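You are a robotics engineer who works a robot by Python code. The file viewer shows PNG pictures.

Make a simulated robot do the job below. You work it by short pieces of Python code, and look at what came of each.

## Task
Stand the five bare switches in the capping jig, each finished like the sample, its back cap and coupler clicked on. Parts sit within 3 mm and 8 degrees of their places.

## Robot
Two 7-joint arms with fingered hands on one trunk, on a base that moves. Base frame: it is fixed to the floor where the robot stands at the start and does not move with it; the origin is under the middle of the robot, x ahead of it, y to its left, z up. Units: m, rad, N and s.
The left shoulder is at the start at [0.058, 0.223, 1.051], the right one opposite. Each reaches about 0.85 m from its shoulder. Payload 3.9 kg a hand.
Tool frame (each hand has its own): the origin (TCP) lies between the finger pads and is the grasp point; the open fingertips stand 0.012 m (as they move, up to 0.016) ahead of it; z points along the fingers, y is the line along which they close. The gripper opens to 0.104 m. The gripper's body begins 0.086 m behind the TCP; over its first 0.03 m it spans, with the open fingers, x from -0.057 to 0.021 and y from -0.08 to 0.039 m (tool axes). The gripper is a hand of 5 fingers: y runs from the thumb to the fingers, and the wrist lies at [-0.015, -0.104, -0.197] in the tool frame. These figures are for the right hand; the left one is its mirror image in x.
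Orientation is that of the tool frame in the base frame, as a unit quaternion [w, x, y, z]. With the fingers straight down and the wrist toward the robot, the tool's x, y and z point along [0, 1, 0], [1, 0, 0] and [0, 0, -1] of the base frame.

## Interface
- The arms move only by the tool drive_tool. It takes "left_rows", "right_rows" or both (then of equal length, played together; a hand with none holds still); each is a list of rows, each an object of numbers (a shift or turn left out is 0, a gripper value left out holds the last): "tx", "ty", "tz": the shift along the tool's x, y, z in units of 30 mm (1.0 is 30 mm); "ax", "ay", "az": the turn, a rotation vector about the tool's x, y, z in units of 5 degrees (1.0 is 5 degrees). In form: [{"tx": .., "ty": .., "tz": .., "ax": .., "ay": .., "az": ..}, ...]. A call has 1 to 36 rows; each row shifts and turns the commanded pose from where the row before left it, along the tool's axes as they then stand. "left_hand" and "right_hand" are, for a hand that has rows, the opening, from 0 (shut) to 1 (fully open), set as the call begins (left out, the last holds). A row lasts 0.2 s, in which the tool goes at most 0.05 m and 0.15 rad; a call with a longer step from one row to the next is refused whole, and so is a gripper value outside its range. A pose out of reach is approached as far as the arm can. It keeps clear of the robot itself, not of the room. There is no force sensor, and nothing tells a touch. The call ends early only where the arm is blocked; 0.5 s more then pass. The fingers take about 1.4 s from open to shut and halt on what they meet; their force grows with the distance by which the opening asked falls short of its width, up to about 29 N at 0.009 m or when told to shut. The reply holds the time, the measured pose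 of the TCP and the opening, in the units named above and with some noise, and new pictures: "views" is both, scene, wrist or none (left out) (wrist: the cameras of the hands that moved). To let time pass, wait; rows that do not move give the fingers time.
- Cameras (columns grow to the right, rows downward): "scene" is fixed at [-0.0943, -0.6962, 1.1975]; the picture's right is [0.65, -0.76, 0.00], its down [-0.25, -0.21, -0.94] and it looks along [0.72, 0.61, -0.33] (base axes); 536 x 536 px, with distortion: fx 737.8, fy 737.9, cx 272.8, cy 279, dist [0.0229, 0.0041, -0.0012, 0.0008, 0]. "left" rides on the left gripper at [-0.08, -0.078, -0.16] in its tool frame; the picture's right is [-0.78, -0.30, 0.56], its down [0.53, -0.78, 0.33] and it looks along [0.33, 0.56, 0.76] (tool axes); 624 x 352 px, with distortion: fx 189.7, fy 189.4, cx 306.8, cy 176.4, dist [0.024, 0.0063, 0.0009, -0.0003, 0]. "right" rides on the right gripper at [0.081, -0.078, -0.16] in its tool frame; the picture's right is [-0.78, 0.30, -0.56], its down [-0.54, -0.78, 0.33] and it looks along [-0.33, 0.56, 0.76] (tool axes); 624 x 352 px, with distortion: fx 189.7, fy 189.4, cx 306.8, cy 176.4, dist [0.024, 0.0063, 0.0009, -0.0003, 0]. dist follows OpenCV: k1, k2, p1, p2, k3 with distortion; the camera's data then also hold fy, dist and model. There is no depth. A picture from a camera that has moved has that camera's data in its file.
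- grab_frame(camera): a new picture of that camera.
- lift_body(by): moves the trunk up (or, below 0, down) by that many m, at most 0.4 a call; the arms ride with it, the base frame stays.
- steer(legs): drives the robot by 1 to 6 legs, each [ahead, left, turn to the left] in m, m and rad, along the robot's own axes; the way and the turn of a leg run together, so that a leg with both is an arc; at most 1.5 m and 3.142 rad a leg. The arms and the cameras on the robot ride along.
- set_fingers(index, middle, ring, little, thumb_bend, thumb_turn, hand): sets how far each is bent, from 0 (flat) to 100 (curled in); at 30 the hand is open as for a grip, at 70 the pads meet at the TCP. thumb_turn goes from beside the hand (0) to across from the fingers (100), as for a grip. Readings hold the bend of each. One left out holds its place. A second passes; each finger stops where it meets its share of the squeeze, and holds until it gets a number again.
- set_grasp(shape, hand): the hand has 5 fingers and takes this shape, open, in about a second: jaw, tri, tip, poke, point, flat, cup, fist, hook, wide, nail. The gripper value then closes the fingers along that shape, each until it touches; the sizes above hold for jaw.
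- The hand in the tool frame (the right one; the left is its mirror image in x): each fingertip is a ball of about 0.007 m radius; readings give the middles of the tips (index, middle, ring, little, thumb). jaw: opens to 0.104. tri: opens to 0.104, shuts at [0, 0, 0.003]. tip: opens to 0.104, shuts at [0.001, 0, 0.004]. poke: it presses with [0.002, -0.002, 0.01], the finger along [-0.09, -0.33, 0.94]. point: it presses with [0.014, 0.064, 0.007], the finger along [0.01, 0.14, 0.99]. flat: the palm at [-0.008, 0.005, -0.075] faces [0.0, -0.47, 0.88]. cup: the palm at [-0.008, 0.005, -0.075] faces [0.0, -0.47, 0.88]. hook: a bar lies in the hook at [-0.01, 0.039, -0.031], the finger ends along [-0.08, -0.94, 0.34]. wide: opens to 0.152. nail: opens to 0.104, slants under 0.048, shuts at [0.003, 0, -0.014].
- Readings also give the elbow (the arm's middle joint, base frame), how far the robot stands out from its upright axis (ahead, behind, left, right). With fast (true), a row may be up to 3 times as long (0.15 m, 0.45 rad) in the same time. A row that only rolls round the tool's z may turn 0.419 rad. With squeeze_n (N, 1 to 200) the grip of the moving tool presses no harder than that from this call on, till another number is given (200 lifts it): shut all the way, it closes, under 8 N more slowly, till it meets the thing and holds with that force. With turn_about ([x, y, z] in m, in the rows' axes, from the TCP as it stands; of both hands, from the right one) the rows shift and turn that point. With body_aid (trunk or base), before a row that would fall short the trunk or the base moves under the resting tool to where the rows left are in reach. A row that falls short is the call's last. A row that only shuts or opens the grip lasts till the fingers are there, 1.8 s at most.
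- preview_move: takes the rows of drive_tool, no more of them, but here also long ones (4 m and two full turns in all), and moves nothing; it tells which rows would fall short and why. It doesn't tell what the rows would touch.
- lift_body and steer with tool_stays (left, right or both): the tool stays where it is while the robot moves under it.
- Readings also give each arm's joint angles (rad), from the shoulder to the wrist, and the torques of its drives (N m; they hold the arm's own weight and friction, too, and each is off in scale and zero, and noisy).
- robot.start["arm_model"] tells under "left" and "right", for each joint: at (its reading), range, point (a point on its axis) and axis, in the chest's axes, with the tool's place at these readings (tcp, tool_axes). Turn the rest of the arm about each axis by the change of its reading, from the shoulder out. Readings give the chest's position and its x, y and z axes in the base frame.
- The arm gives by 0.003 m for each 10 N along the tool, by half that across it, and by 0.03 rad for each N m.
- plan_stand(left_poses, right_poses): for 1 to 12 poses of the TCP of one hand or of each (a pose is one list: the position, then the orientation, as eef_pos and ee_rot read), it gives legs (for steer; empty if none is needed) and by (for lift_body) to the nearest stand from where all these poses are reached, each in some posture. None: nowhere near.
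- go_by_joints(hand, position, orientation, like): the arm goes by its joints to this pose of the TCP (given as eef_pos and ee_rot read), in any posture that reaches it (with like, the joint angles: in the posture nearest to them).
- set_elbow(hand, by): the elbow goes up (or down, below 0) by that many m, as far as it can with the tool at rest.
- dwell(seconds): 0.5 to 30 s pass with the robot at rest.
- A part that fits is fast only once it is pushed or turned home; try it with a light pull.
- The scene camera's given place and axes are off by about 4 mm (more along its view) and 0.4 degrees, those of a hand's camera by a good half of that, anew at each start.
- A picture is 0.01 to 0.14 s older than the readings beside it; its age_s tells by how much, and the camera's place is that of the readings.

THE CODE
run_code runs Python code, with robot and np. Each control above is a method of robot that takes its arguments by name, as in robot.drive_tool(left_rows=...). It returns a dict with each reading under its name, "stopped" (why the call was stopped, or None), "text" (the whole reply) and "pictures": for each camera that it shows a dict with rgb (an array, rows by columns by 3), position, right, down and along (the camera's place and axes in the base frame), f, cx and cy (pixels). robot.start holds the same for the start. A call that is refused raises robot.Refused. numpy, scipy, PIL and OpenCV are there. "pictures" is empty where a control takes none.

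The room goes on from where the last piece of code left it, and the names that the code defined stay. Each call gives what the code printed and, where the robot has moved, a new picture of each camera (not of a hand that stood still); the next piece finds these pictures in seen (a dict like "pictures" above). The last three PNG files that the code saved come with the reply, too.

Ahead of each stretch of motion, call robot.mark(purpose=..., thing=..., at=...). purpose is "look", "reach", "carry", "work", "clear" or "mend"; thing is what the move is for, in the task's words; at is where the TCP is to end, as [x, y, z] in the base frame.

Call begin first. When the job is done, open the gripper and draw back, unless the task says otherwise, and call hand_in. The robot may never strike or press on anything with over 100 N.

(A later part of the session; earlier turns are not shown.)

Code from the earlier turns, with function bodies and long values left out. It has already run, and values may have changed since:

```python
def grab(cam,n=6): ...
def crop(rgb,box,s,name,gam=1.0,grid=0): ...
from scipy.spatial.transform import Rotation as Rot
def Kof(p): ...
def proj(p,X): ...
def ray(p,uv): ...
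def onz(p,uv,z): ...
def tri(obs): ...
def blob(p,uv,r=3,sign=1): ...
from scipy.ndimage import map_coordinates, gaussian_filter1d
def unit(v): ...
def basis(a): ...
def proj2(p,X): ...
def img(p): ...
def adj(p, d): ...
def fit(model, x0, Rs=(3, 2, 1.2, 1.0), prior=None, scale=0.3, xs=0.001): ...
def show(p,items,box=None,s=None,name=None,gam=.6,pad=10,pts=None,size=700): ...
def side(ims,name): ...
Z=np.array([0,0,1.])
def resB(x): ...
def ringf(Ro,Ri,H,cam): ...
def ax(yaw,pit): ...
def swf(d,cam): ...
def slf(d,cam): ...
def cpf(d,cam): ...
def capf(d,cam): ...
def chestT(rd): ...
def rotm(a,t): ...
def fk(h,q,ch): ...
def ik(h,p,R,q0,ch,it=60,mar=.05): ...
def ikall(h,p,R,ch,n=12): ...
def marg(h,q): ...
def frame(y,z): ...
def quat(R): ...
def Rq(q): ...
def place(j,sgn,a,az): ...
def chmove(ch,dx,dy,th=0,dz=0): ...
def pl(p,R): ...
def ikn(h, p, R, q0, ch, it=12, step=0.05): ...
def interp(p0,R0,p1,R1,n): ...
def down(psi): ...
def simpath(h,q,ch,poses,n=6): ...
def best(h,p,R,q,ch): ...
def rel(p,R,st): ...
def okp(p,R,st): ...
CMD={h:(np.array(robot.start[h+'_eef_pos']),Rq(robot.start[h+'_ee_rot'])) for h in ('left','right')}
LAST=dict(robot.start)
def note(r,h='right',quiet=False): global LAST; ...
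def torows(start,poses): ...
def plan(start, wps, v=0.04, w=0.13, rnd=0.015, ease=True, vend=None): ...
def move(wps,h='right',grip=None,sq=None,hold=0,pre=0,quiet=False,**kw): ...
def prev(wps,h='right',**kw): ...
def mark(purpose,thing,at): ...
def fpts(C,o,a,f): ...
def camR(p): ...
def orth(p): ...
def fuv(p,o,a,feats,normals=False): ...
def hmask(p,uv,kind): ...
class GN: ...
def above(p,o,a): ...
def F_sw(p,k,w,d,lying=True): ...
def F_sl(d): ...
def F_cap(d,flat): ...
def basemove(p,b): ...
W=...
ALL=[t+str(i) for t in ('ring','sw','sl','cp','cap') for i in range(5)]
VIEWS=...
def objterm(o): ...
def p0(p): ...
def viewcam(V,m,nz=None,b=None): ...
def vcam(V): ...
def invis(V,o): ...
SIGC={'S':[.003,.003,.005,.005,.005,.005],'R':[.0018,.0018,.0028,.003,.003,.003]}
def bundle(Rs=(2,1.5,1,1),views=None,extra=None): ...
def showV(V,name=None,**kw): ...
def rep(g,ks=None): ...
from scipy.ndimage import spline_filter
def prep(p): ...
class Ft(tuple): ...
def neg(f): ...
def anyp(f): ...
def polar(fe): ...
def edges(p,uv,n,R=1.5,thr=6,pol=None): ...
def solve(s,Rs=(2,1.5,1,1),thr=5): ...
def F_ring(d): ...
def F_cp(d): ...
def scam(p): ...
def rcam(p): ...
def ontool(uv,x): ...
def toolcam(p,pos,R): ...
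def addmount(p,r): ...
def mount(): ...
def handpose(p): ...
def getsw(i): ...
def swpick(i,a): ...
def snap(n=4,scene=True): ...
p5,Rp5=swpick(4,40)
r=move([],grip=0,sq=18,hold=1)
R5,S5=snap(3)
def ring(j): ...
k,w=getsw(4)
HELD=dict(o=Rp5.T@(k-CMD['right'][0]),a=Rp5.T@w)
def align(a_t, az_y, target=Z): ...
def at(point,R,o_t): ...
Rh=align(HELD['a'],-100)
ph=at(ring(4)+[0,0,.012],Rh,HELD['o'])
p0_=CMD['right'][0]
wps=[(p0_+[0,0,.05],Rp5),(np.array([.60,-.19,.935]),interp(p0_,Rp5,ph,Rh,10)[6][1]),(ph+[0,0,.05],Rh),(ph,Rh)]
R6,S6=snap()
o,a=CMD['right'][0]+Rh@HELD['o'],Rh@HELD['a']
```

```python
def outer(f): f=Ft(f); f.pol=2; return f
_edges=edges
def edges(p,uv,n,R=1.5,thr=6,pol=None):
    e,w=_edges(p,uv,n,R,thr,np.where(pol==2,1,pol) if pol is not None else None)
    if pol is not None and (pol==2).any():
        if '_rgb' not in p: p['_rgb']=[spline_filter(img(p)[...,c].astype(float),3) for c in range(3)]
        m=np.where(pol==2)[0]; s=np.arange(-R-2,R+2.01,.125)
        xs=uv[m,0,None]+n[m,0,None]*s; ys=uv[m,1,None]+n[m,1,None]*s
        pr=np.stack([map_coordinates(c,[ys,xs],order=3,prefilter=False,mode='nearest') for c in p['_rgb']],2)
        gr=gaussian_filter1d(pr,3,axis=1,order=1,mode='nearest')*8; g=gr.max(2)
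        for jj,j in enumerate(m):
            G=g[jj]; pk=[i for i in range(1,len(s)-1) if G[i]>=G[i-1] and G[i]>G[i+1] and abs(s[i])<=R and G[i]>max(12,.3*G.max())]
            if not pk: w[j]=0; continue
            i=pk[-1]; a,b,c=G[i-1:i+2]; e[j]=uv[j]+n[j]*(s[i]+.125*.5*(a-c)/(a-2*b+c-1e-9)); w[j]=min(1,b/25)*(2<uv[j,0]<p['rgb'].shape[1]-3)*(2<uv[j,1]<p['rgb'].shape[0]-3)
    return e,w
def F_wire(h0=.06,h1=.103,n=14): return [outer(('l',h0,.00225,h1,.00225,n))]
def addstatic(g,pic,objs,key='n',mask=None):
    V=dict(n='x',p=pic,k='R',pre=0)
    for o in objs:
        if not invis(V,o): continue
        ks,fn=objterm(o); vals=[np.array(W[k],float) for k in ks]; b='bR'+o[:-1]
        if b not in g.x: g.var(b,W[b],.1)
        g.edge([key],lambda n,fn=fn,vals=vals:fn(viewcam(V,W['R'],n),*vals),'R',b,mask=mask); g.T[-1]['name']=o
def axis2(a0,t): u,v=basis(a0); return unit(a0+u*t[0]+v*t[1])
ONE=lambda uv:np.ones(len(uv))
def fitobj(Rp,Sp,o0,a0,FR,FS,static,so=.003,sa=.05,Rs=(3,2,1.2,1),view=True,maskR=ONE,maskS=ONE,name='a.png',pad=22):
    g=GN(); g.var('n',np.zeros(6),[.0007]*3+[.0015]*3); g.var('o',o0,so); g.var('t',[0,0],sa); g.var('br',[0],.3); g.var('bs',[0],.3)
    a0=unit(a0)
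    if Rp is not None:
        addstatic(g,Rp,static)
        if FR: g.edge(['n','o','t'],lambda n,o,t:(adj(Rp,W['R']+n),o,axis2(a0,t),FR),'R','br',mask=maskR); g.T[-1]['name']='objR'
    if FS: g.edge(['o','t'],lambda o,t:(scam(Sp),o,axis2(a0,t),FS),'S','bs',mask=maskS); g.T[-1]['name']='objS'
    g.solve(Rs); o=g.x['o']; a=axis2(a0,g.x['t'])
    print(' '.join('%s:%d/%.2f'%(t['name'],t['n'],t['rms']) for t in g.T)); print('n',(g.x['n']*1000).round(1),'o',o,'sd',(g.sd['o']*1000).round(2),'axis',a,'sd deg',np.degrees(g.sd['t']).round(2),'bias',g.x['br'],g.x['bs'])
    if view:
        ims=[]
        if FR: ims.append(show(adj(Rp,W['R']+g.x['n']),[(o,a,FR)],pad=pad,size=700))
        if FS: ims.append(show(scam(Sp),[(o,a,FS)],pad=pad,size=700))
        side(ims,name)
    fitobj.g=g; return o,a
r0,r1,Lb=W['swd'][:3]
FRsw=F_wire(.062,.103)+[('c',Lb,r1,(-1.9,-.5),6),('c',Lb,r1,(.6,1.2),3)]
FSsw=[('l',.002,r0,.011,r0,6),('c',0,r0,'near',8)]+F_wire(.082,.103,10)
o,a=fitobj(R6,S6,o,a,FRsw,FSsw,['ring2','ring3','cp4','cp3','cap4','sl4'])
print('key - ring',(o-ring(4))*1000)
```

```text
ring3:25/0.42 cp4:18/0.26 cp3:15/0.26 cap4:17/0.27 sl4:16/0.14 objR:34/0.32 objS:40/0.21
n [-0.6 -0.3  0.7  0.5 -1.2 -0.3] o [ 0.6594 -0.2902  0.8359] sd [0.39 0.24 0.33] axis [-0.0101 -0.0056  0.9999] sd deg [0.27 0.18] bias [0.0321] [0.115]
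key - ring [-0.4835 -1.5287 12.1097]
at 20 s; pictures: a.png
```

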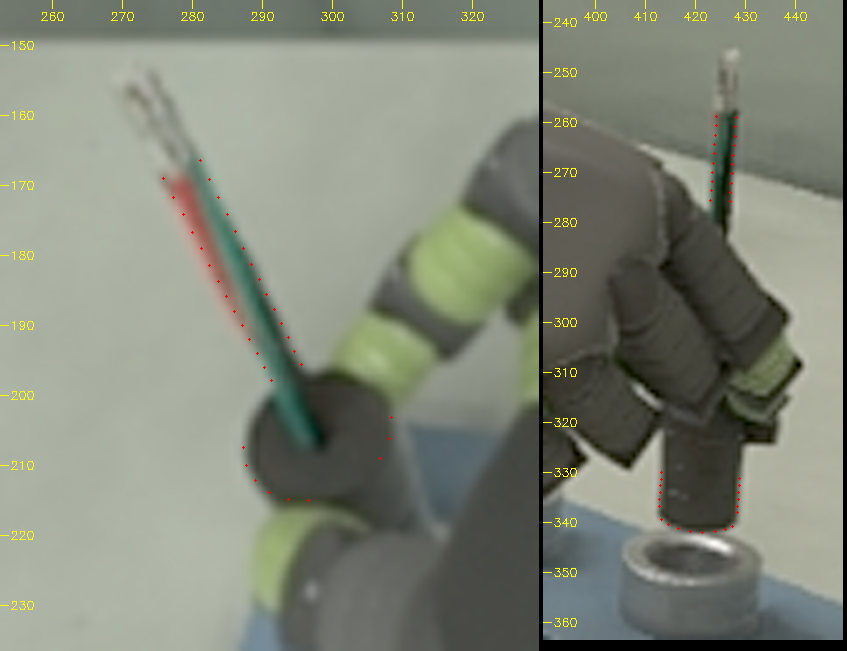

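```python
def rot_to(a,b):
    a=unit(a);b=unit(b); v=np.cross(a,b); s=np.linalg.norm(v)
    return np.eye(3) if s<1e-9 else rotm(v/s,np.arctan2(s,a@b))
def corrected(o,a,target,ta=Z,gain=1.):
    p,R=CMD['right']; D=rot_to(a,ta); D=Rot.from_rotvec(Rot.from_matrix(D).as_rotvec()*gain).as_matrix()
    return np.asarray(target)+D@(p-o),D@R
print('in hand',Rh.T@(o-CMD['right'][0]),Rh.T@a)
pc,Rc_=corrected(o,a,ring(4))
move([(pc+[0,0,.005],Rc_),(pc+[0,0,-.016],Rc_)],v=.007,rnd=.003)
R7,S7=snap(3)
o7,a7=fitobj(R7,S7,ring(4)-[0,0,.016],Z,FRsw,F_wire(.082,.103,10),['ring2','ring3','cp4','cp3','cap4','sl4'],pad=45)
print((o7-ring(4))*1000,LAST['right_joint torques'])
```

```text
in hand [-0.0296  0.0016  0.0288] [ 0.7602  0.0073 -0.6496]
t 21.4 stop None p [ 0.656  -0.2875  0.8481] err mm [-1.5 -1.2 -0.9] deg [ 0.02 -0.19 -0.16] w 0.0167 q [ 2.    1.08 -2.22  1.92 -2.63  1.42 -0.08]
cam-based err mm [-2.  -1.   0.8] deg [-0.11 -0.1  -0.07]
ring3:24/0.43 cp4:17/0.26 cp3:17/0.26 cap4:16/0.18 sl4:26/0.11 objR:35/0.27 objS:20/0.19
n [-1.5  0.8  0.6 -0.7 -2.3  0.4] o [ 0.6599 -0.2881  0.8084] sd [0.86 1.14 1.17] axis [0.0123 0.0194 0.9997] sd deg [0.55 0.7 ] bias [0.0566] [0.0053]
[  0.0695   0.5897 -15.3982] [8.24, -2.8, 8.13, -0.15, -0.57, 0.18, -0.07]
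at 21 s; pictures: scene, right, a.png
```

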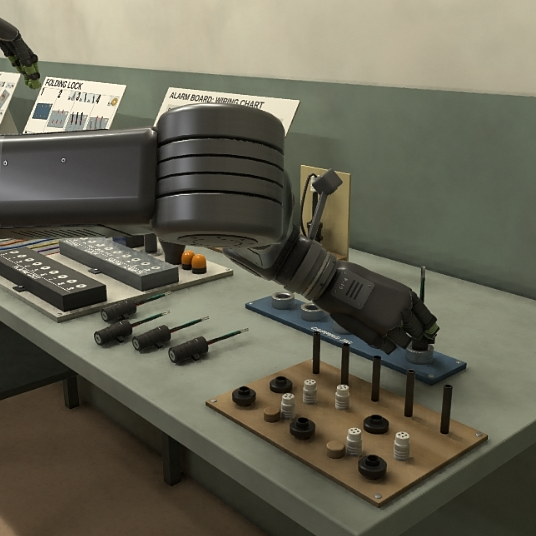

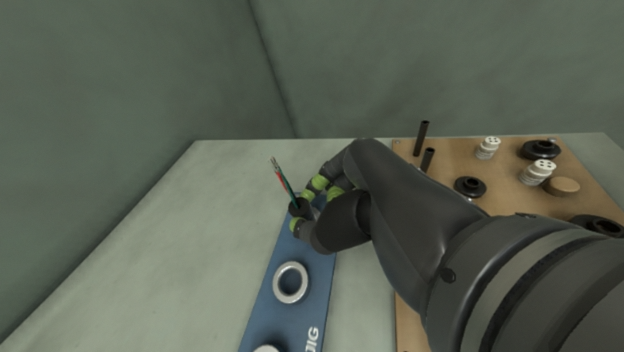

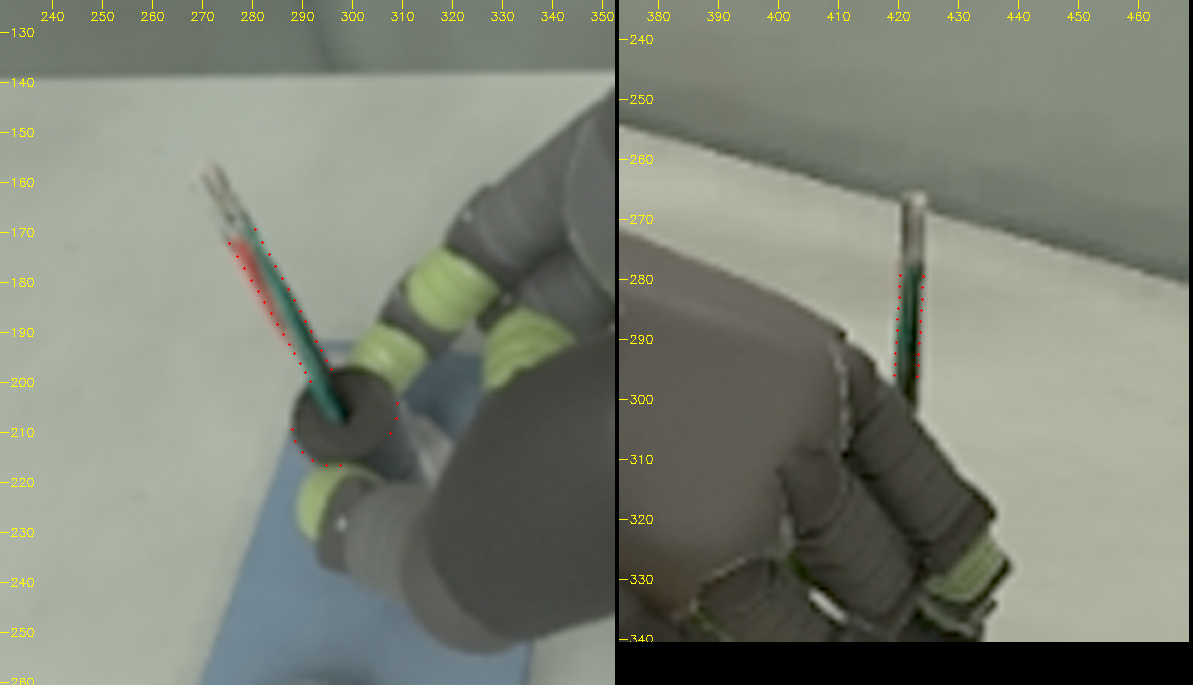

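```python
def handsph(w):
    h=w/2; S=[(0,-h-.007,.003,.0075,'thT'),(0,-h-.012,-.007,.009,'thD'),(0,-h-.018,-.018,.011,'thIP'),(0,-(h+.018+.044)/2,-.035,.011,'thP'),(0,-.044,-.053,.013,'thMP'),(0,-.048,-.075,.016,'thB'),(0,-.05,-.1,.026,'thenar'),
     (0,h+.007,.004,.007,'ixT'),(.001,h+.015,-.012,.009,'ixD'),(.005,h+.024,-.032,.009,'ixP'),(.007,(h+.05)/2,-.052,.009,'ixp'),(.008,.025,-.07,.013,'ixM'),
     (-.009,.0015,-.0295,.0085,'mD'),(-.011,.037,-.0276,.0095,'mP'),(-.01,.019,-.028,.008,'mm'),(-.0086,-.004,-.047,.007,'mT'),
     (-.028,.030,-.033,.0095,'rP'),(-.026,-.005,-.037,.0085,'rD'),(-.027,.012,-.035,.008,'rm'),(-.046,.016,-.044,.0095,'lP'),(-.04,-.007,-.047,.0085,'lD'),(-.047,.014,-.062,.01,'lp'),(-.037,-.008,-.062,.007,'lT')]
    S+=[(x,y,z,.016,'palm') for x in (-.042,-.02,.006) for y,z in ((.02,-.083),(0,-.096),(-.025,-.108),(-.045,-.12))]
    S+=[(-.015,-.06,-.138,.04,'cuff'),(-.015,-.082,-.168,.045,'cuff'),(-.015,-.104,-.197,.05,'wrist'),(.087,-.087,-.173,.024,'cam'),(.05,-.08,-.16,.012,'stalk')]
    return np.array([s[:3] for s in S]),np.array([s[3] for s in S]),[s[4] for s in S]
STATE={o:'home' for o in ALL}; STAND={}
ZTAB=.8007; ZTR=.8065; ZPL=.8073
def obstacles(skip=()):
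    C=[] # vertical cylinders x,y,r,top,name
    K=[] # capsules
    for i in range(5):
        C.append((*W['ring%d'%i],.017,W['zr'][0],'ring%d'%i))
        if STATE['sl%d'%i]=='home': C.append((*W['sl%d'%i],.0043,W['zs'][0],'sl%d'%i))
        if STATE['cp%d'%i]=='home': C.append((*W['cp%d'%i],.0073,W['zc'][0],'cp%d'%i))
        if STATE['cap%d'%i]=='home': z=W['zcap'][i%2]; C+= [(*W['cap%d'%i],.013,z-.005,'cap%d'%i),(*W['cap%d'%i],.006,z,'cap%d'%i)]
        if STATE['sw%d'%i]=='home':
            k,w=getsw(i); K+=[(k+w*.006,k+w*.04,.0115,'sw%d'%i),(k+w*.04,k+w*.119,.0025,'sw%d'%i)]
    for j,st in STAND.items():
        x,y=W['ring%d'%j]; C+=[(x,y,.013,ZPL+.052,'st%d'%j),(x,y,{'bare':.0035,'cap':.0035,'sl':.005,'cp':.008}[st],ZPL+(.13 if st=='cp' else .12),'st%d'%j)]
    for x,y in [(.4327,-.2435),(.4206,-.335)]: C.append((x,y,.0085,ZTR+.009,'post'))
    C+=[(.72,.163,.012,.845,'lamp'),(.723,.193,.012,.845,'lamp'),(.728,.233,.024,.856,'horn'),(.735,.29,.012,.87,'lock'),(.74,.35,.04,.87,'batt'),(.85,.02,.075,1.0,'sample')]
    K+=[(np.array([x,.178-.13*(x-.5),.812]),np.array([x+.02,.42,.812]),.02,'alarm') for x in (.48,.505,.53,.61,.635,.66)]
    return [c for c in C if c[4] not in skip],[k for k in K if k[3] not in skip]
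def clear(poses,w,skip=(),held=None,top=4,pr=True):
    Pn,Rr,N=handsph(w)
    if held is not None:
        Pn=np.vstack([Pn,[h[0] for h in held]]); Rr=np.r_[Rr,[h[1] for h in held]]; N=N+['held']*len(held)
    C,K=obstacles(skip); out={}
    X=np.array([p+Pn@R.T for p,R in poses])
    def upd(nm,D):
        i,j=np.unravel_index(D.argmin(),D.shape)
        if nm not in out or D[i,j]<out[nm][0]: out[nm]=(D[i,j],N[j],i)
    for x,y,r,t,nm in C:
        dr=np.hypot(X[...,0]-x,X[...,1]-y)-r; dz=X[...,2]-t
        upd(nm,np.where((dr>0)&(dz>0),np.hypot(dr,dz),np.maximum(dr,dz))-Rr)
    for a,b,r,nm in K:
        t=np.clip((X-a)@(b-a)/((b-a)@(b-a)),0,1); upd(nm,np.linalg.norm(X-a-t[...,None]*(b-a),axis=2)-r-Rr)
    if 'table' not in skip: upd('table',X[...,2]-np.where((X[...,1]<-.155)|(X[...,0]>.61),ZPL,ZTAB)-Rr)
    L=sorted(out.items(),key=lambda kv:kv[1][0])[:top]
    if pr: print('clear mm:',', '.join('%s-%s %.1f @%d'%(k,v[1],v[0]*1000,v[2]) for k,v in L),'of',len(poses))
    return L[0][1][0]
def chk(wps,w,skip=(),held=None,start=None,**kw):
    kw.update(v=.005,w=.02,ease=False); return clear(plan(start or CMD['right'],wps,**kw),w,skip,held)
STATE['sw4']='gone'; STAND[4]='bare'
TILT={0:34,1:38,2:38,3:40,4:40}
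def mixR(R0,R1,t): return R0@Rot.from_rotvec(Rot.from_matrix(R0.T@R1).as_rotvec()*t).as_matrix()
def way_to_switch(i):
    p,R=CMD['right']; pg,Rg=swpick(i,TILT[i]); pg=pg+[0,0,.0005]
    back=p-R[:,2]*.03+[0,0,.035]
    mid=(back+pg)/2; mid[2]=.925
    return [(back,R),(mid,mixR(R,Rg,.5)),(pg+[0,0,.06],mixR(R,Rg,.97)),(pg+[0,0,.03],Rg),(pg,Rg)]
wps=way_to_switch(3); chk(wps,.031,rnd=.025); prev(wps,rnd=.025)
```

```text
clear mm: st4-ixT 0.7 @0, sw3-thT 3.5 @95, table-ixT 4.5 @95, sl1-palm 12.5 @0 of 96
16 rows: every row is in reach
right fingertips at the last pose, as now bent (base frame): [[0.5, -0.075, 0.812], [0.534, -0.063, 0.868], [0.526, -0.059, 0.882], [0.52, -0.057, 0.893], [0.506, -0.045, 0.814]]
at 21 s; pictures: scene
```

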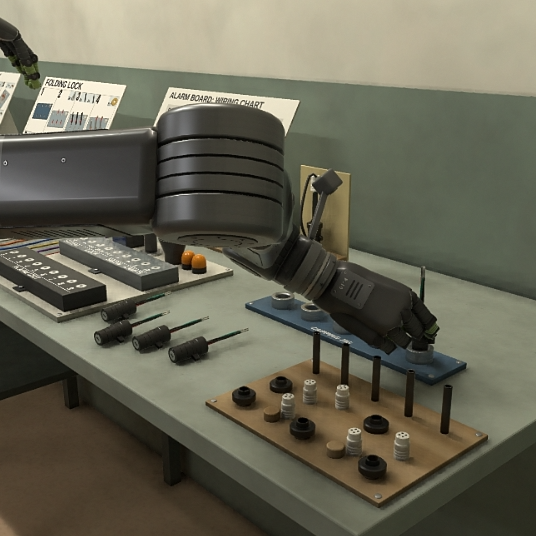

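```python
_obst=obstacles
def obstacles(skip=()):
    C,K=_obst(skip)
    C=[(c[0],c[1],.011,ZPL+.047,c[4]) if c[4][:2]=='st' and c[2]==.013 and STAND[int(c[4][2])]=='bare' else c for c in C]
    return C,K
po=plan(CMD['right'],wps,rnd=.025,v=.005,w=.02,ease=False); clear(po[6:-8],.032)
mark('clear','first switch, standing in the jig',wps[0][0])
move([],grip=.032/.104,hold=1)
mark('reach','second bare switch',wps[-1][0])
move(wps,rnd=.025,hold=0)
R8,S8=snap(3)
def see_sw(i,Rp,Sp):
    k,w=getsw(i)
    side([show(rcam(Rp),[(k,w,F_sw(Rp,k,w,W['swd']))],pad=25,size=600),show(scam(Sp),[(k,w,F_sw(Sp,k,w,W['swd']))],pad=25,size=800)],'a.png')
see_sw(3,R8,S8)
def F_stand(): return [('l',.036,r1,Lb-.002,r1,5),('c',Lb,r1,(2.0,2.7),3),('c',Lb,r1,(-2.7,-2.0),3)]+F_wire(.06,.103,16)
o=np.r_[W['ring4'],ZPL]
show(scam(S8),[(o,Z,F_stand()+[('c',.106,.00225,'all',6),('c',.119,.002,'all',6)])],name='b.png',size=900,pad=25)
```

```text
clear mm: st4-ixT 14.3 @0, sw3-ixT 27.5 @81, sl1-lp 30.2 @0, sl2-lp 30.5 @0 of 82
t 23.4 stop None p [ 0.6572 -0.2878  0.8487] err mm [-0.3 -1.5 -0.3] deg [-0.02 -0.18 -0.05] w 0.0316 q [ 2.    1.08 -2.22  1.92 -2.63  1.42 -0.08]
t 27.0 stop None p [ 0.5046 -0.0589  0.8164] err mm [-1.3  1.1  1. ] deg [0.01 0.31 0.04] w 0.0316 q [ 2.02  0.42 -2.22  1.56 -1.13  1.93 -0.75]
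cam-based err mm [-2.7  0.4  0.1] deg [-0.07  0.3  -0.05]
at 27 s; pictures: scene, right, a.png, b.png
```

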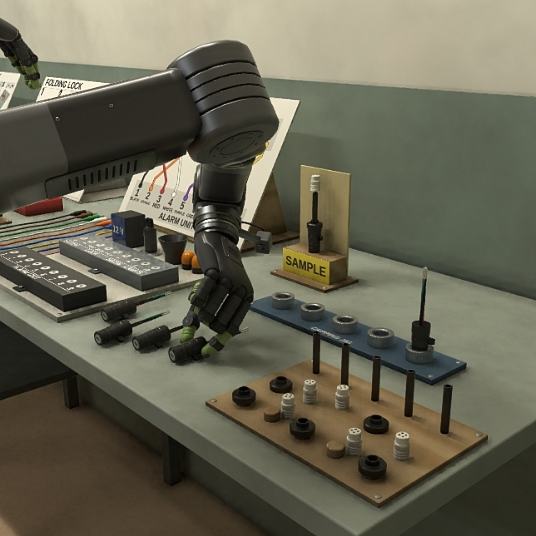

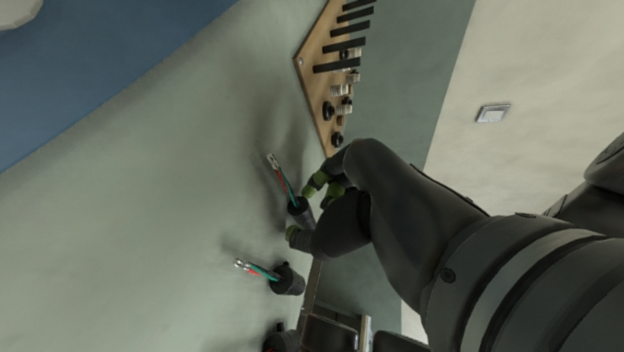

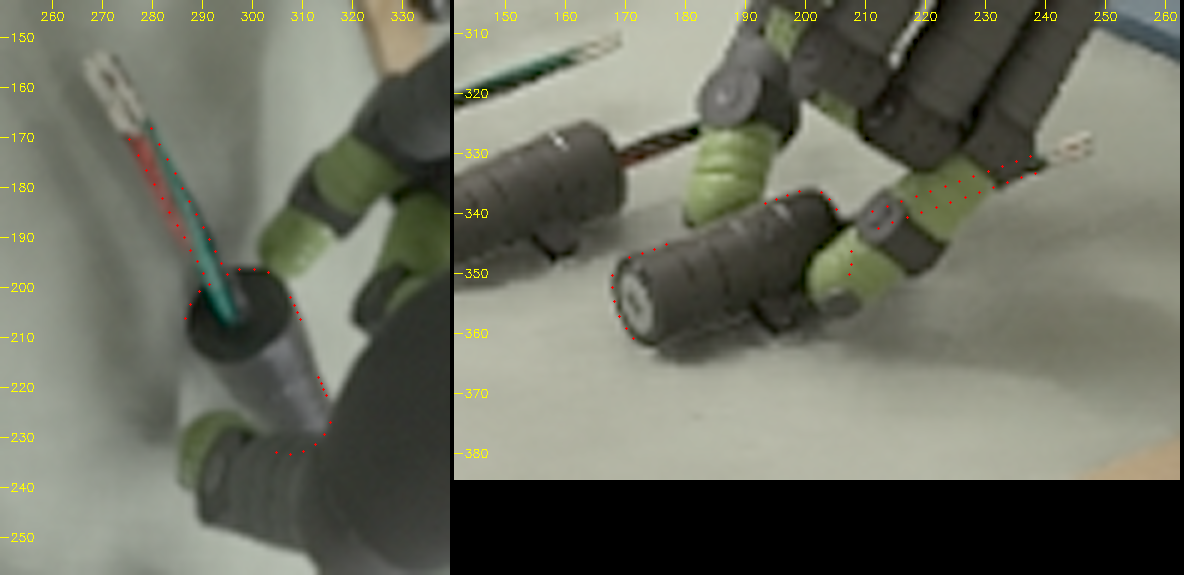

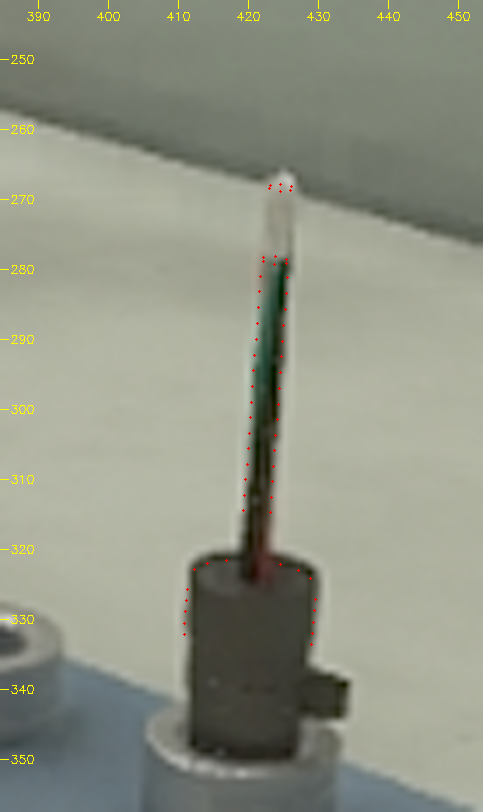

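```python
NAMES=['fifth','fourth','third','second','first']
def carry_switch(i,az,off=(0,.001,0)):
    global Rh,HELD
    r=move([],grip=0,sq=18,hold=1)
    if not .015<r['right_gripper_width']<.023: print('BAD GRIP'); return None
    p,R=CMD['right']; k,w=getsw(i); HELD=dict(o=R.T@(k-p)+off,a=R.T@w); STATE['sw%d'%i]='gone'
    Rh=align(HELD['a'],az); ph=at(ring(i)+[0,0,.010],Rh,HELD['o'])
    mid=(p+ph)/2; mid[2]=.92
    wps=[(p+[0,0,.05],R),(mid,mixR(R,Rh,.6)),(ph+[0,0,.035],Rh),(ph,Rh)]
    held=[(HELD['o']+HELD['a']*h,rr) for h,rr in [(.008,.011),(.022,.012),(.038,.012),(.07,.003),(.095,.003),(.118,.003)]]
    po=plan(CMD['right'],wps,rnd=.03,v=.005,w=.02,ease=False); c=clear(po[4:],.02,held=held)
    t=prev(wps+[(ph-[0,0,.027],Rh)],rnd=.03)
    if c<.002 or 'every row' not in t: return None
    mark('carry',NAMES[i]+' bare switch to the capping jig',ph-[0,0,.026])
    move(wps,rnd=.03); return True
def meas_switch(i,static):
    global Rq_,Sq_
    Rq_,Sq_=snap(); p,R=CMD['right']
    o,a=fitobj(Rq_,Sq_,p+R@HELD['o'],R@HELD['a'],FRsw,FSsw,static)
    print('key - ring',(o-ring(i))*1000,'in hand',R.T@(o-p),R.T@a); return o,a
if carry_switch(3,-100): o,a=meas_switch(3,['ring1','ring2','cp4','cp3','cp2','cap4','cap3','cap2','sl4','sl3','sl2'])
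```

```text
t 29.0 stop None p [ 0.5051 -0.0587  0.816 ] err mm [-0.8  1.3  0.6] deg [0.15 0.19 0.11] w 0.0143 q [ 2.02  0.42 -2.22  1.56 -1.13  1.93 -0.75]
BAD GRIP
at 29 s; pictures: scene, right
```

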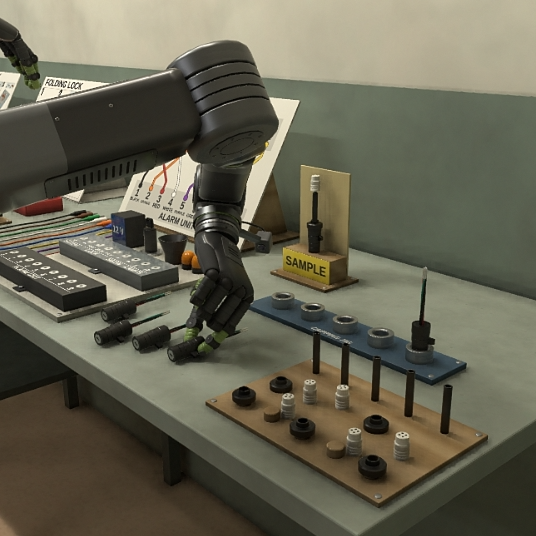

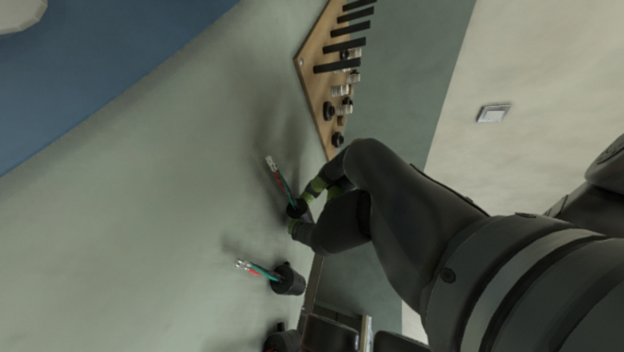

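```python
print(LAST['right_fingertips'],LAST['right_bend'])
R9,S9=snap(4)
k,w=getsw(3)
a1=crop(R9['rgb'],(255,145,345,245),8,None,.55); a2=crop(R5['rgb'],(255,145,345,245),8,None,.55)
side([a1,a2],'a.png')
side([crop(S9['rgb'],(160,310,250,375),9,None,.55),crop(S5['rgb'],(184,325,274,390),9,None,.55)],'b.png')
```

```text
[[-0.0003, 0.0136, 0.0031], [-0.0079, -0.0031, -0.0573], [-0.0255, -0.0054, -0.0637], [-0.0373, -0.0055, -0.0698], [-0.0002, -0.0169, 0.0032]] [64.0, 100.0, 100.0, 100.0, 63.0, 100.0]
cam-based err mm [-1.3  1.6 -0.9] deg [0.21 0.24 0.05]
at 29 s; pictures: a.png, b.png
```

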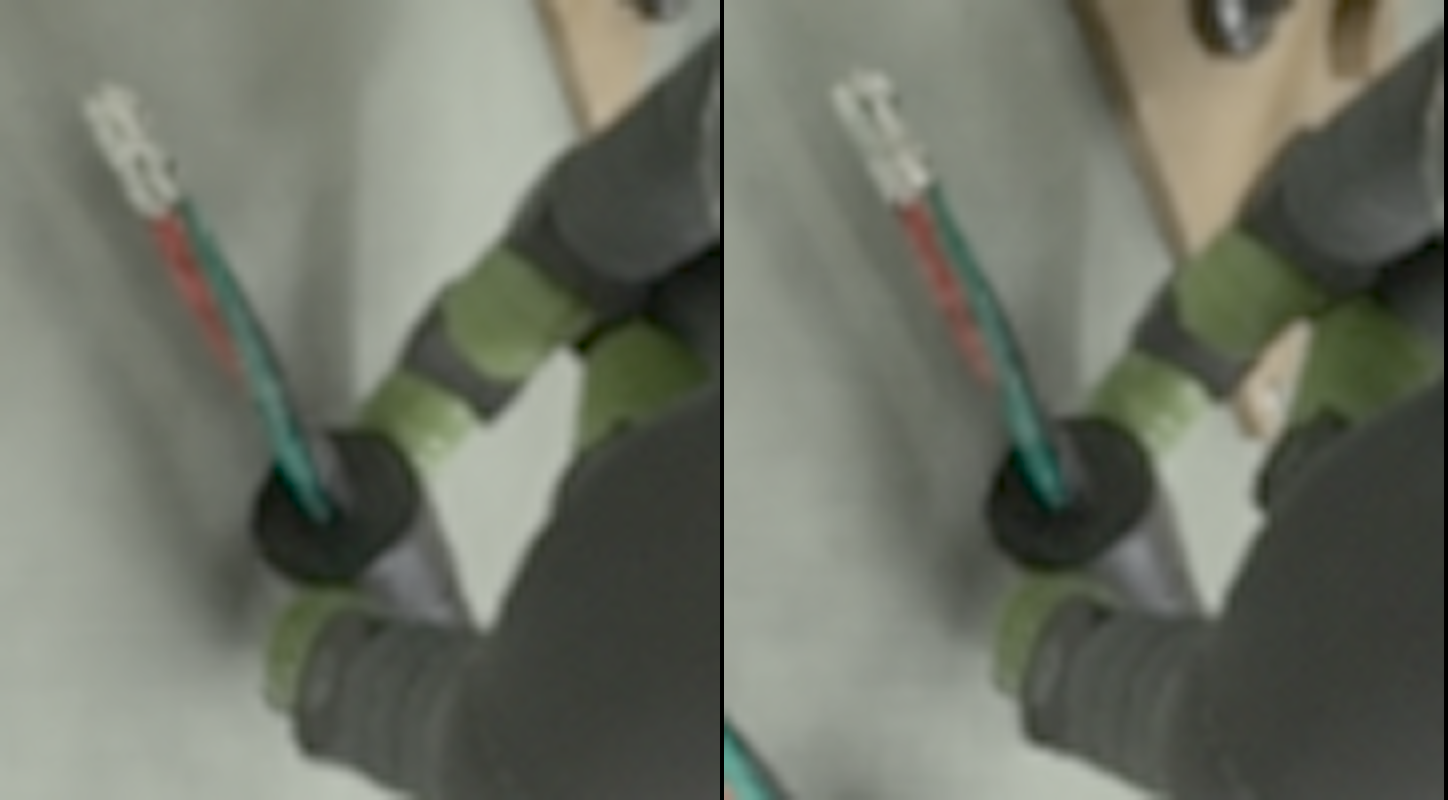

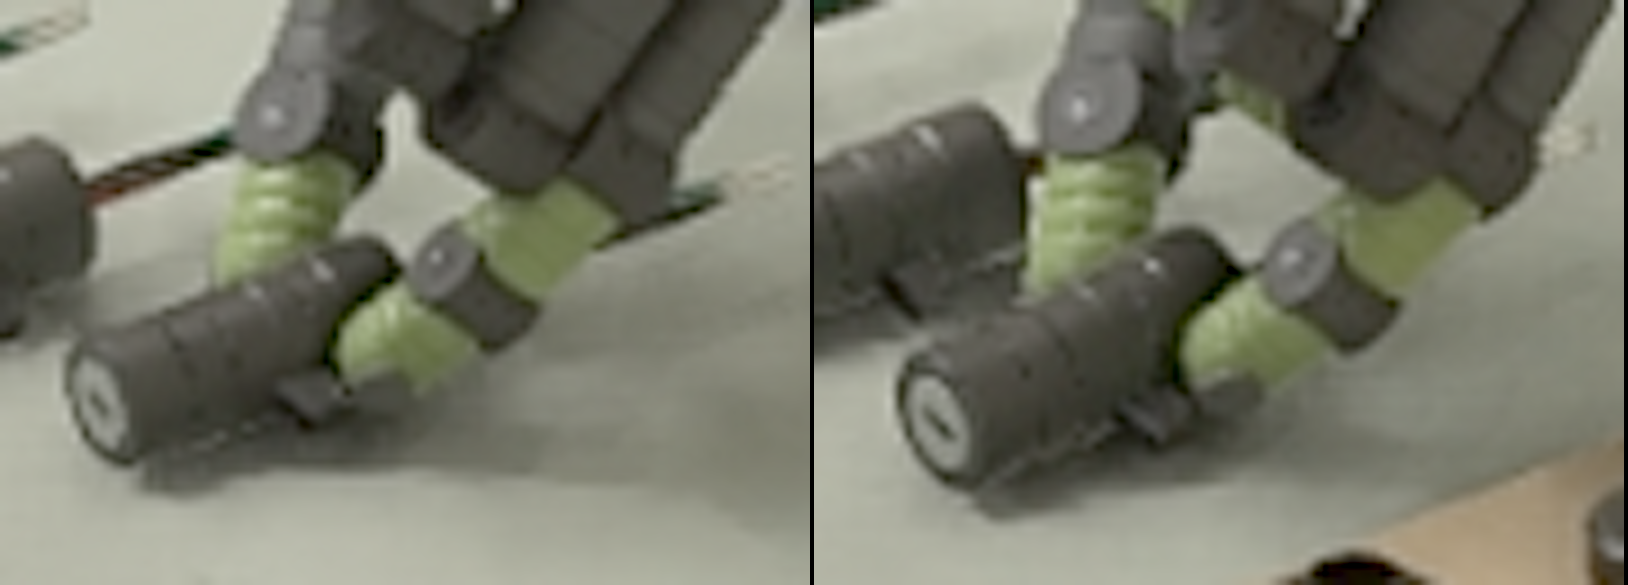

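```python
def tipgap(): t=np.array(LAST['right_fingertips']); return t[0,1]-t[4,1],(t[0]+t[4])/2
def carry_switch(i,az,close=True):
    global Rh,HELD
    if close: move([],grip=0,sq=18,hold=1)
    gap,mid_=tipgap(); print('tips',gap,mid_)
    if not .027<gap<.036: print('BAD GRIP'); return None
    p,R=CMD['right']; k,w=getsw(i); HELD=dict(o=R.T@(k-p)+[0,mid_[1]+.0012,0],a=R.T@w); STATE['sw%d'%i]='gone'
    Rh=align(HELD['a'],az); ph=at(ring(i)+[0,0,.010],Rh,HELD['o'])
    mid=(p+ph)/2; mid[2]=.92
    wps=[(p+[0,0,.05],R),(mid,mixR(R,Rh,.6)),(ph+[0,0,.035],Rh),(ph,Rh)]
    held=[(HELD['o']+HELD['a']*h,rr) for h,rr in [(.008,.011),(.022,.012),(.038,.012),(.07,.003),(.095,.003),(.118,.003)]]
    po=plan(CMD['right'],wps,rnd=.03,v=.005,w=.02,ease=False); c=clear(po[4:],.02,held=held)
    t=prev(wps+[(ph-[0,0,.027],Rh)],rnd=.03)
    if c<.002 or 'every row' not in t: return None
    mark('carry',NAMES[i]+' bare switch to the capping jig',ph-[0,0,.026])
    move(wps,rnd=.03); return True
if carry_switch(3,-100,False): o,a=meas_switch(3,['ring1','ring2','cp4','cp3','cp2','cap4','cap3','cap2','sl4','sl3','sl2'])
```

```text
tips 0.0305 [-0.0003 -0.0016  0.0032]
clear mm: ring3-held 7.0 @86, table-held 23.3 @0, st4-ixP 26.1 @86, sl0-palm 29.3 @86 of 87
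16 rows: every row is in reach
right fingertips at the last pose, as now bent (base frame): [[0.665, -0.241, 0.845], [0.617, -0.215, 0.879], [0.602, -0.21, 0.87], [0.59, -0.208, 0.865], [0.67, -0.211, 0.846]]
t 33.3 stop None p [ 0.6643 -0.2266  0.8727] err mm [-0.4  0.6 -2.4] deg [-0.31  0.14  0.1 ] w 0.0144 q [ 2.07  0.93 -2.23  1.98 -2.52  1.55  0.02]
cam-based err mm [-1.4  0.  -1.9] deg [-0.31  0.03  0.06]
ring2:25/0.43 cp4:17/0.34 cp3:18/0.25 cap4:19/0.37 cap3:20/0.16 cap2:18/0.23 sl4:26/0.19 sl3:22/0.20 objR:33/0.32 objS:38/0.22
n [-1.7  0.4 -0.  -0.2 -2.2 -0.4] o [ 0.6697 -0.226   0.8342] sd [0.38 0.26 0.34] axis [0.0076 0.0078 0.9999] sd deg [0.27 0.19] bias [0.0785] [0.1005]
key - ring [ 1.6357  1.3071 10.4386] in hand [-0.0283 -0.002   0.0298] [ 0.7699 -0.009  -0.6381]
at 33 s; pictures: scene, right, a.png
```

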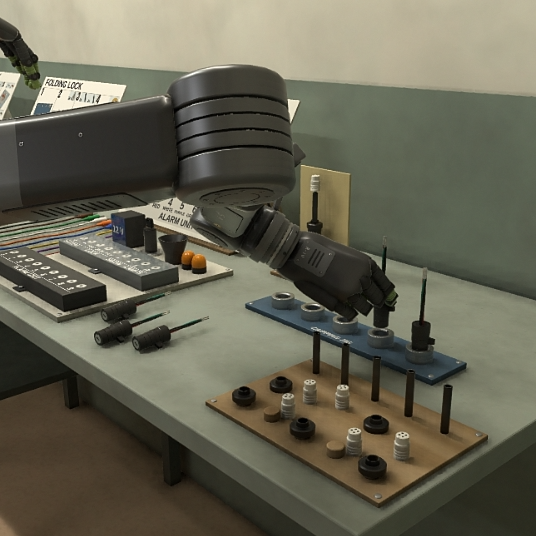

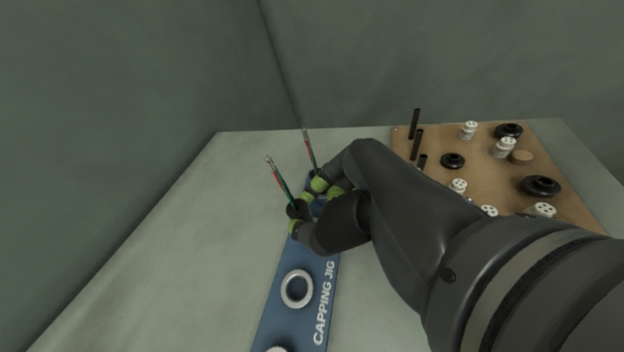

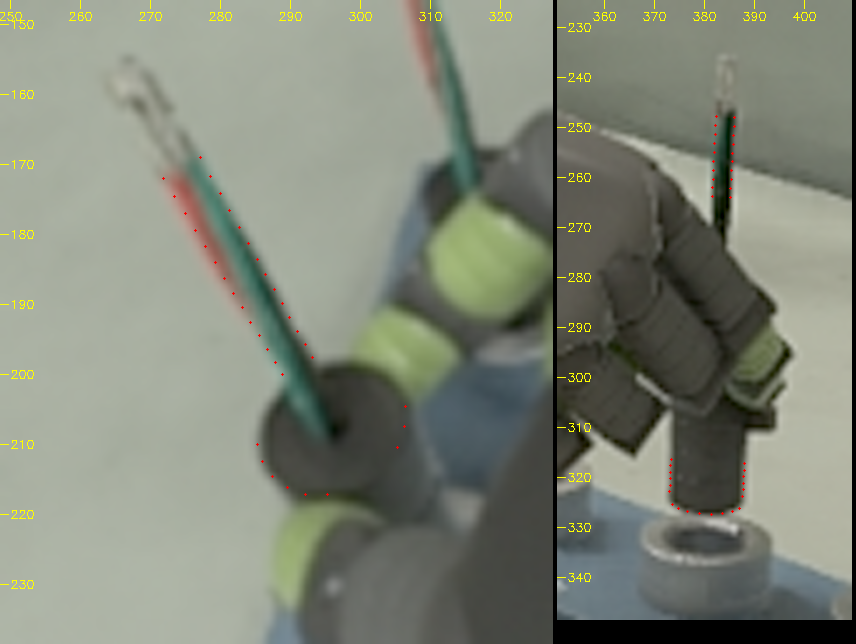

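```python
TRAY=[t+str(i) for t in ('sl','cp','cap') for i in range(5)]
VIEWS+= [dict(n='R6',p=R6,k='R',pre=0,obj=['ring2','ring3']+TRAY),dict(n='R7',p=R7,k='R',pre=0,obj=['ring2','ring3']+TRAY),dict(n='R10',p=Rq_,k='R',pre=0,obj=['ring1','ring2']+TRAY),
 dict(n='R8',p=R8,k='R',pre=0,obj=['sw2','sw3','sl0','sl1','sl2','sl3','cap1'])]
def bundle(Rs=(2,1.5,1,1),views=None,extra=None):
    g=GN(); NS=[.0007]*3+[.0012]*3
    for k,v in W.items():
        if k in SIGC: g.var(k,v,SIGC[k],np.zeros(6))
        elif k=='base': g.var(k,v,[.001,.001,.001],np.zeros(3))
        elif k[0]=='n': g.var(k,v,NS,np.zeros(6))
        elif k[0]=='b': g.var(k,v,.3,[0])
        elif k[-1]=='d': g.var(k,v,.0007)
        else: g.var(k,v,.02)
    for V in (views or VIEWS):
        ck=[V['k']]
        if V['k']!='S':
            if 'n'+V['n'] not in g.x: g.var('n'+V['n'],np.zeros(6),NS)
            ck.append('n'+V['n'])
            if V['pre']: ck.append('base')
        for o in V['obj']:
            if not invis(V,o): continue
            ks,fn=objterm(o); b='b'+V['k']+o[:-1]
            if b not in g.x: g.var(b,[0],.3)
            g.edge(ck+ks,lambda *x,V=V,fn=fn,n=len(ck):fn(viewcam(V,*x[:n]),*x[n:]),V['k'],b); g.T[-1]['name']=V['n']+':'+o
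    if extra: extra(g)
    g.solve(Rs); W.update(g.x); return g
def rowprior(g):
    for t in ('ring','sl'):
        for i in range(3): g.res([t+str(i),t+str(i+1),t+str(i+2)],lambda a,b,c:(a-2*b+c)/(.00005 if t=='ring' else .0003))
_Fsw=F_sw
def F_sw(p,k,w,d,lying=True): F=_Fsw(p,k,w,d,lying); F[0]=outer(F[0]); return F
W['swd'][3]=.0022
g=bundle((2,1.5,1,1),extra=rowprior); rep(g)
showV(VIEWS[-2],'a.png',size=1400)
p,R=CMD['right']
o,a=fitobj(Rq_,Sq_,o,a,FRsw,FSsw,['ring1','ring2']+TRAY,name='b.png'); print((o-ring(3))*1000)
```

```text
S [-3.2  2.   3.6  8.  -3.1 -4.6] [1.  0.9 1.3 0.9 1.1 0.9]
R [ 0.5  2.4 -0.1  0.9  2.   5.3] [0.4 0.5 0.5 1.  0.9 0.9]
L [ 2.2  0.2 -0.3  3.3  4.6 -2.3] [1.1 1.  0.9 1.5 1.7 1.4]
base [ 0.  -0.1 -0. ] [0.7 0.7 0.8]
ringd [17.2 11.7 16.3] [0.1 0.1 0.7]
swd [ 9.3 11.  46.5  1.8] [0.1 0.1 0.1 0.1]
sld [ 4.4 51.6] [0.1 0.2]
cpd [ 6.2  7.5 22.7] [0.2 0.1 0.3]
capd [12.9  6.  12.2] [0.1 0.5 0.5]
zr [823.5] [0.6]
zs [857.5] [0.5]
zc [829.8] [0.5]
zcap [822.9 818.1] [0.7 0.7]
swz [809.6  47.4] [0.5 1.7]
ring0 [691.4 -42.7] [0.5 0.6]
sl0 [ 549.  -212.6] [0.4 0.5]
cp0 [ 487.6 -250.8] [0.4 0.5]
cap0 [ 438.1 -197.9] [0.4 0.5]
sw0 [493.7 121.7 -93.5] [0.5 0.8 2.5]
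ring1 [ 683.2 -104.1] [0.5 0.6]
sl1 [ 543.  -258.2] [0.4 0.5]
cp1 [ 447.  -253.3] [0.4 0.5]
cap1 [ 491.2 -206.5] [0.4 0.5]
sw1 [437.1  61.4 -74.5] [0.5 0.7 2.3]
ring2 [ 675.  -165.6] [0.4 0.6]
sl2 [ 537.  -303.8] [0.4 0.5]
cp2 [ 500.8 -285.1] [0.4 0.6]
cap2 [ 425.9 -289.2] [0.4 0.5]
sw2 [ 458.8   10.2 -126.1] [0.5 0.6 1.6]
ring3 [ 667. -227.] [0.4 0.5]
sl3 [ 531.  -349.4] [0.4 0.5]
cp3 [ 433.6 -346.8] [0.4 0.6]
cap3 [ 486.8 -337.5] [0.4 0.5]
sw3 [ 464.7  -52.1 -196. ] [0.4 0.6 1.7]
ring4 [ 658.9 -288.3] [0.5 0.6]
sl4 [ 525.1 -395. ] [0.4 0.6]
cp4 [ 456.7 -385.7] [0.4 0.6]
cap4 [ 413.8 -380.4] [0.4 0.6]
sw4 [ 452.8 -110.6 -109.1] [0.4 0.6 2.1]
bSring [-485.] [65.1]
bSsw [229.7] [56.1]
bSsl [-190.7] [80.9]
bScp [-318.3] [134.7]
bScap [64.] [111.]
nR0 [ 0.1 -0.4 -0.4  0.4 -0.8  1.2] [0.6 0.6 0.5 0.9 0.9 0.8]
bRring [-181.] [49.4]
bRsw [24.5] [48.1]
bRsl [-379.2] [56.]
bRcp [41.8] [72.]
bRcap [-66.3] [69.4]
nL0 [-0.1 -0.1  0.6  0.1 -0.3 -0.6] [0.6 0.6 0.6 1.  1.  1. ]
bLring [-186.2] [58.6]
bLsw [14.8] [44.1]
bLsl [-337.3] [120.3]
nL1 [ 0.4  0.2 -0.6  0.4  1.   0.3] [0.6 0.6 0.6 1.  1.  1. ]
nR2 [ 0.5  0.1 -0.4 -0.6  0.3  0. ] [0.5 0.6 0.5 0.9 0.9 0.7]
nR3 [-0.4  0.   0.6  0.   1.1  0.3] [0.4 0.4 0.4 0.8 0.9 0.7]
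nR4 [ 0.2 -0.2  0.4 -0.4  0.2  0.2] [0.4 0.4 0.4 0.8 0.9 0.8]
nR6 [ 0.5 -0.4  0.2  0.4  0.4 -0.2] [0.4 0.4 0.4 1.1 1.  0.8]
nR7 [-0.4  0.7  0.3 -0.4 -0.5  0.6] [0.4 0.4 0.4 1.1 1.  0.8]
nR10 [-0.6  0.3 -0.2  0.  -0.2 -0. ] [0.4 0.4 0.4 1.  1.  0.8]
nR8 [ 0.2  0.2 -0.5  0.7 -0.1 -1.2] [0.4 0.4 0.4 0.9 1.  0.8]
ring2:26/0.19 sl3:22/0.17 sl4:26/0.17 cp1:10/0.14 cp2:8/0.19 cp3:17/0.22 cp4:16/0.30 cap2:18/0.18 cap3:20/0.14 cap4:19/0.33 objR:33/0.32 objS:38/0.22
n [-0.7  0.3 -0.2  0.  -0.1 -0. ] o [ 0.6688 -0.2256  0.8337] sd [0.37 0.26 0.34] axis [0.0083 0.0091 0.9999] sd deg [0.26 0.19] bias [0.0532] [0.0989]
[ 1.8322  1.3893 10.1696]
at 33 s; pictures: a.png, b.png
```

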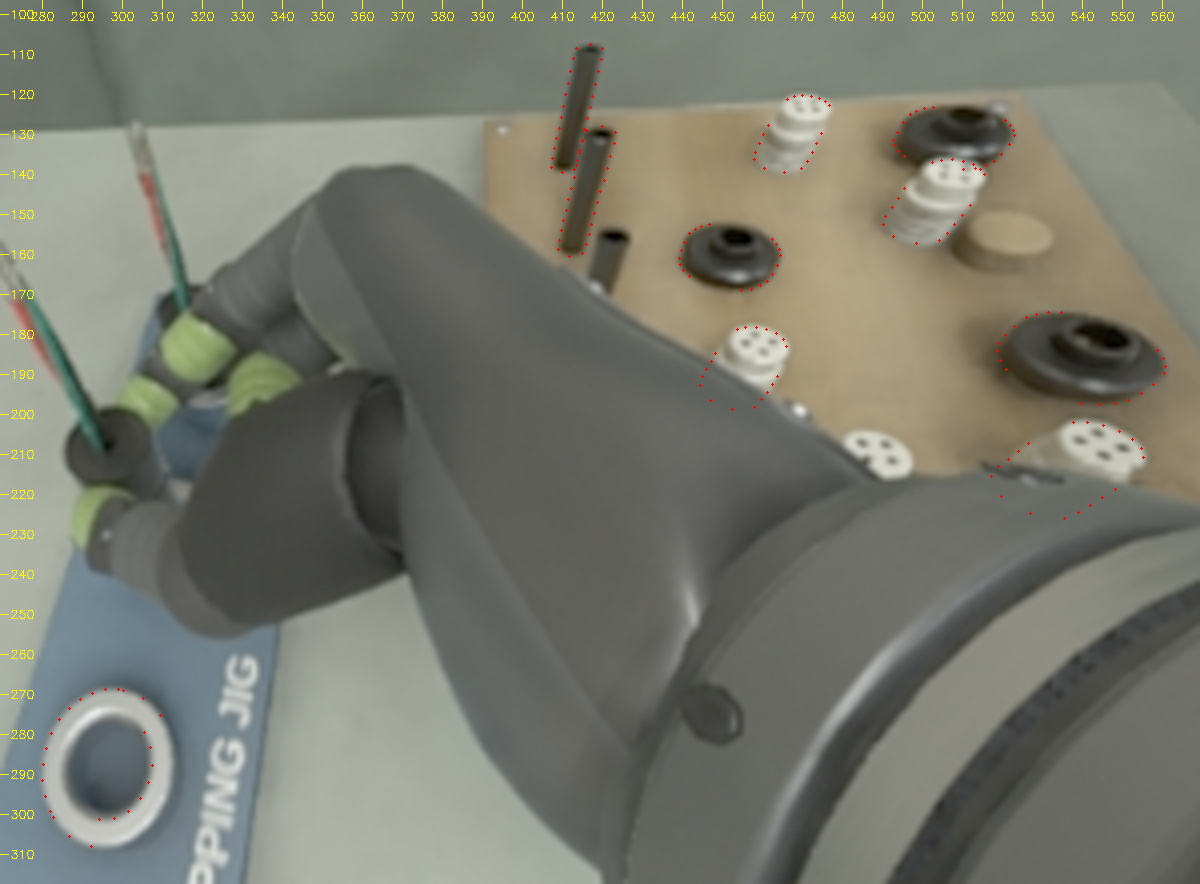

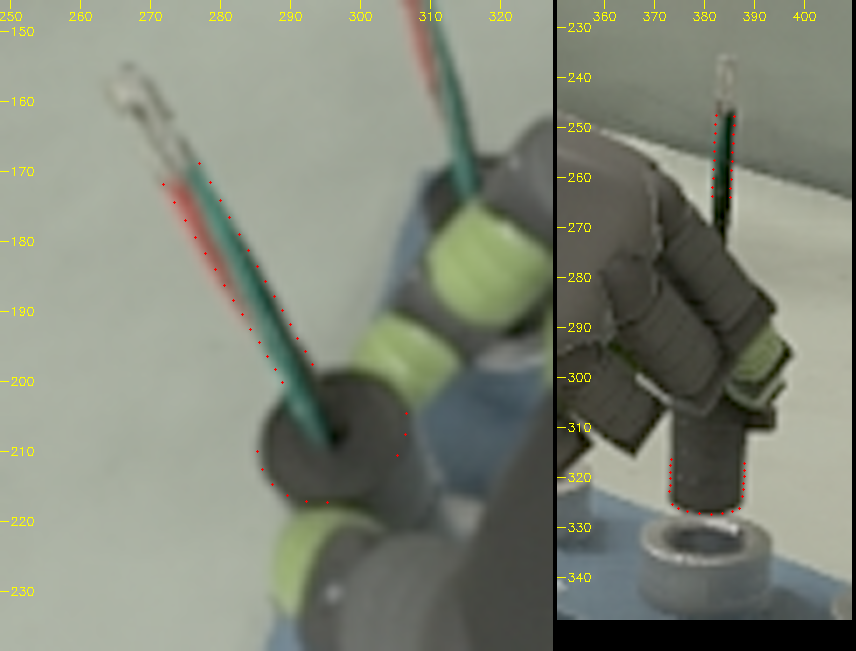

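```python
ZPL=.8072
def insert_switch(i,o,a,static):
    pc,Rc_=corrected(o,a,ring(i))
    move([(pc+[0,0,.004],Rc_),(pc+[0,0,-.016],Rc_)],v=.007,rnd=.003)
    Rp,Sp=snap(3)
    o7,a7=fitobj(Rp,Sp,ring(i)-[0,0,.016],Z,FRsw,F_wire(.082,.103,10),static,pad=45,so=.002)
    print('seated?',(o7-ring(i))*1000); return o7,a7
o7,a7=insert_switch(3,o,a,['ring1','ring2']+TRAY)
```

```text
t 34.8 stop None p [ 0.6641 -0.23    0.8488] err mm [ 1.5 -1.1 -0.1] deg [-0.28 -0.2   0.13] w 0.0144 q [ 2.01  0.93 -2.24  1.97 -2.58  1.52  0.07]
cam-based err mm [ 0.4 -0.3 -0.4] deg [-0.15 -0.15  0.02]
ring2:26/0.20 sl2:17/0.13 sl3:26/0.18 sl4:26/0.18 cp0:12/0.15 cp1:18/0.28 cp2:16/0.28 cp3:18/0.20 cp4:16/0.35 cap2:16/0.29 cap3:20/0.09 cap4:17/0.30 objR:36/0.28 objS:20/0.17
n [ 0.3 -0.1 -0.1  0.3 -0.  -0.5] o [ 0.6674 -0.2269  0.8074] sd [0.8  0.97 0.96] axis [ 0.0091 -0.0136  0.9999] sd deg [0.51 0.61] bias [0.0852] [0.0528]
seated? [  0.3968   0.1358 -16.1399]
at 35 s; pictures: scene, right, a.png
```

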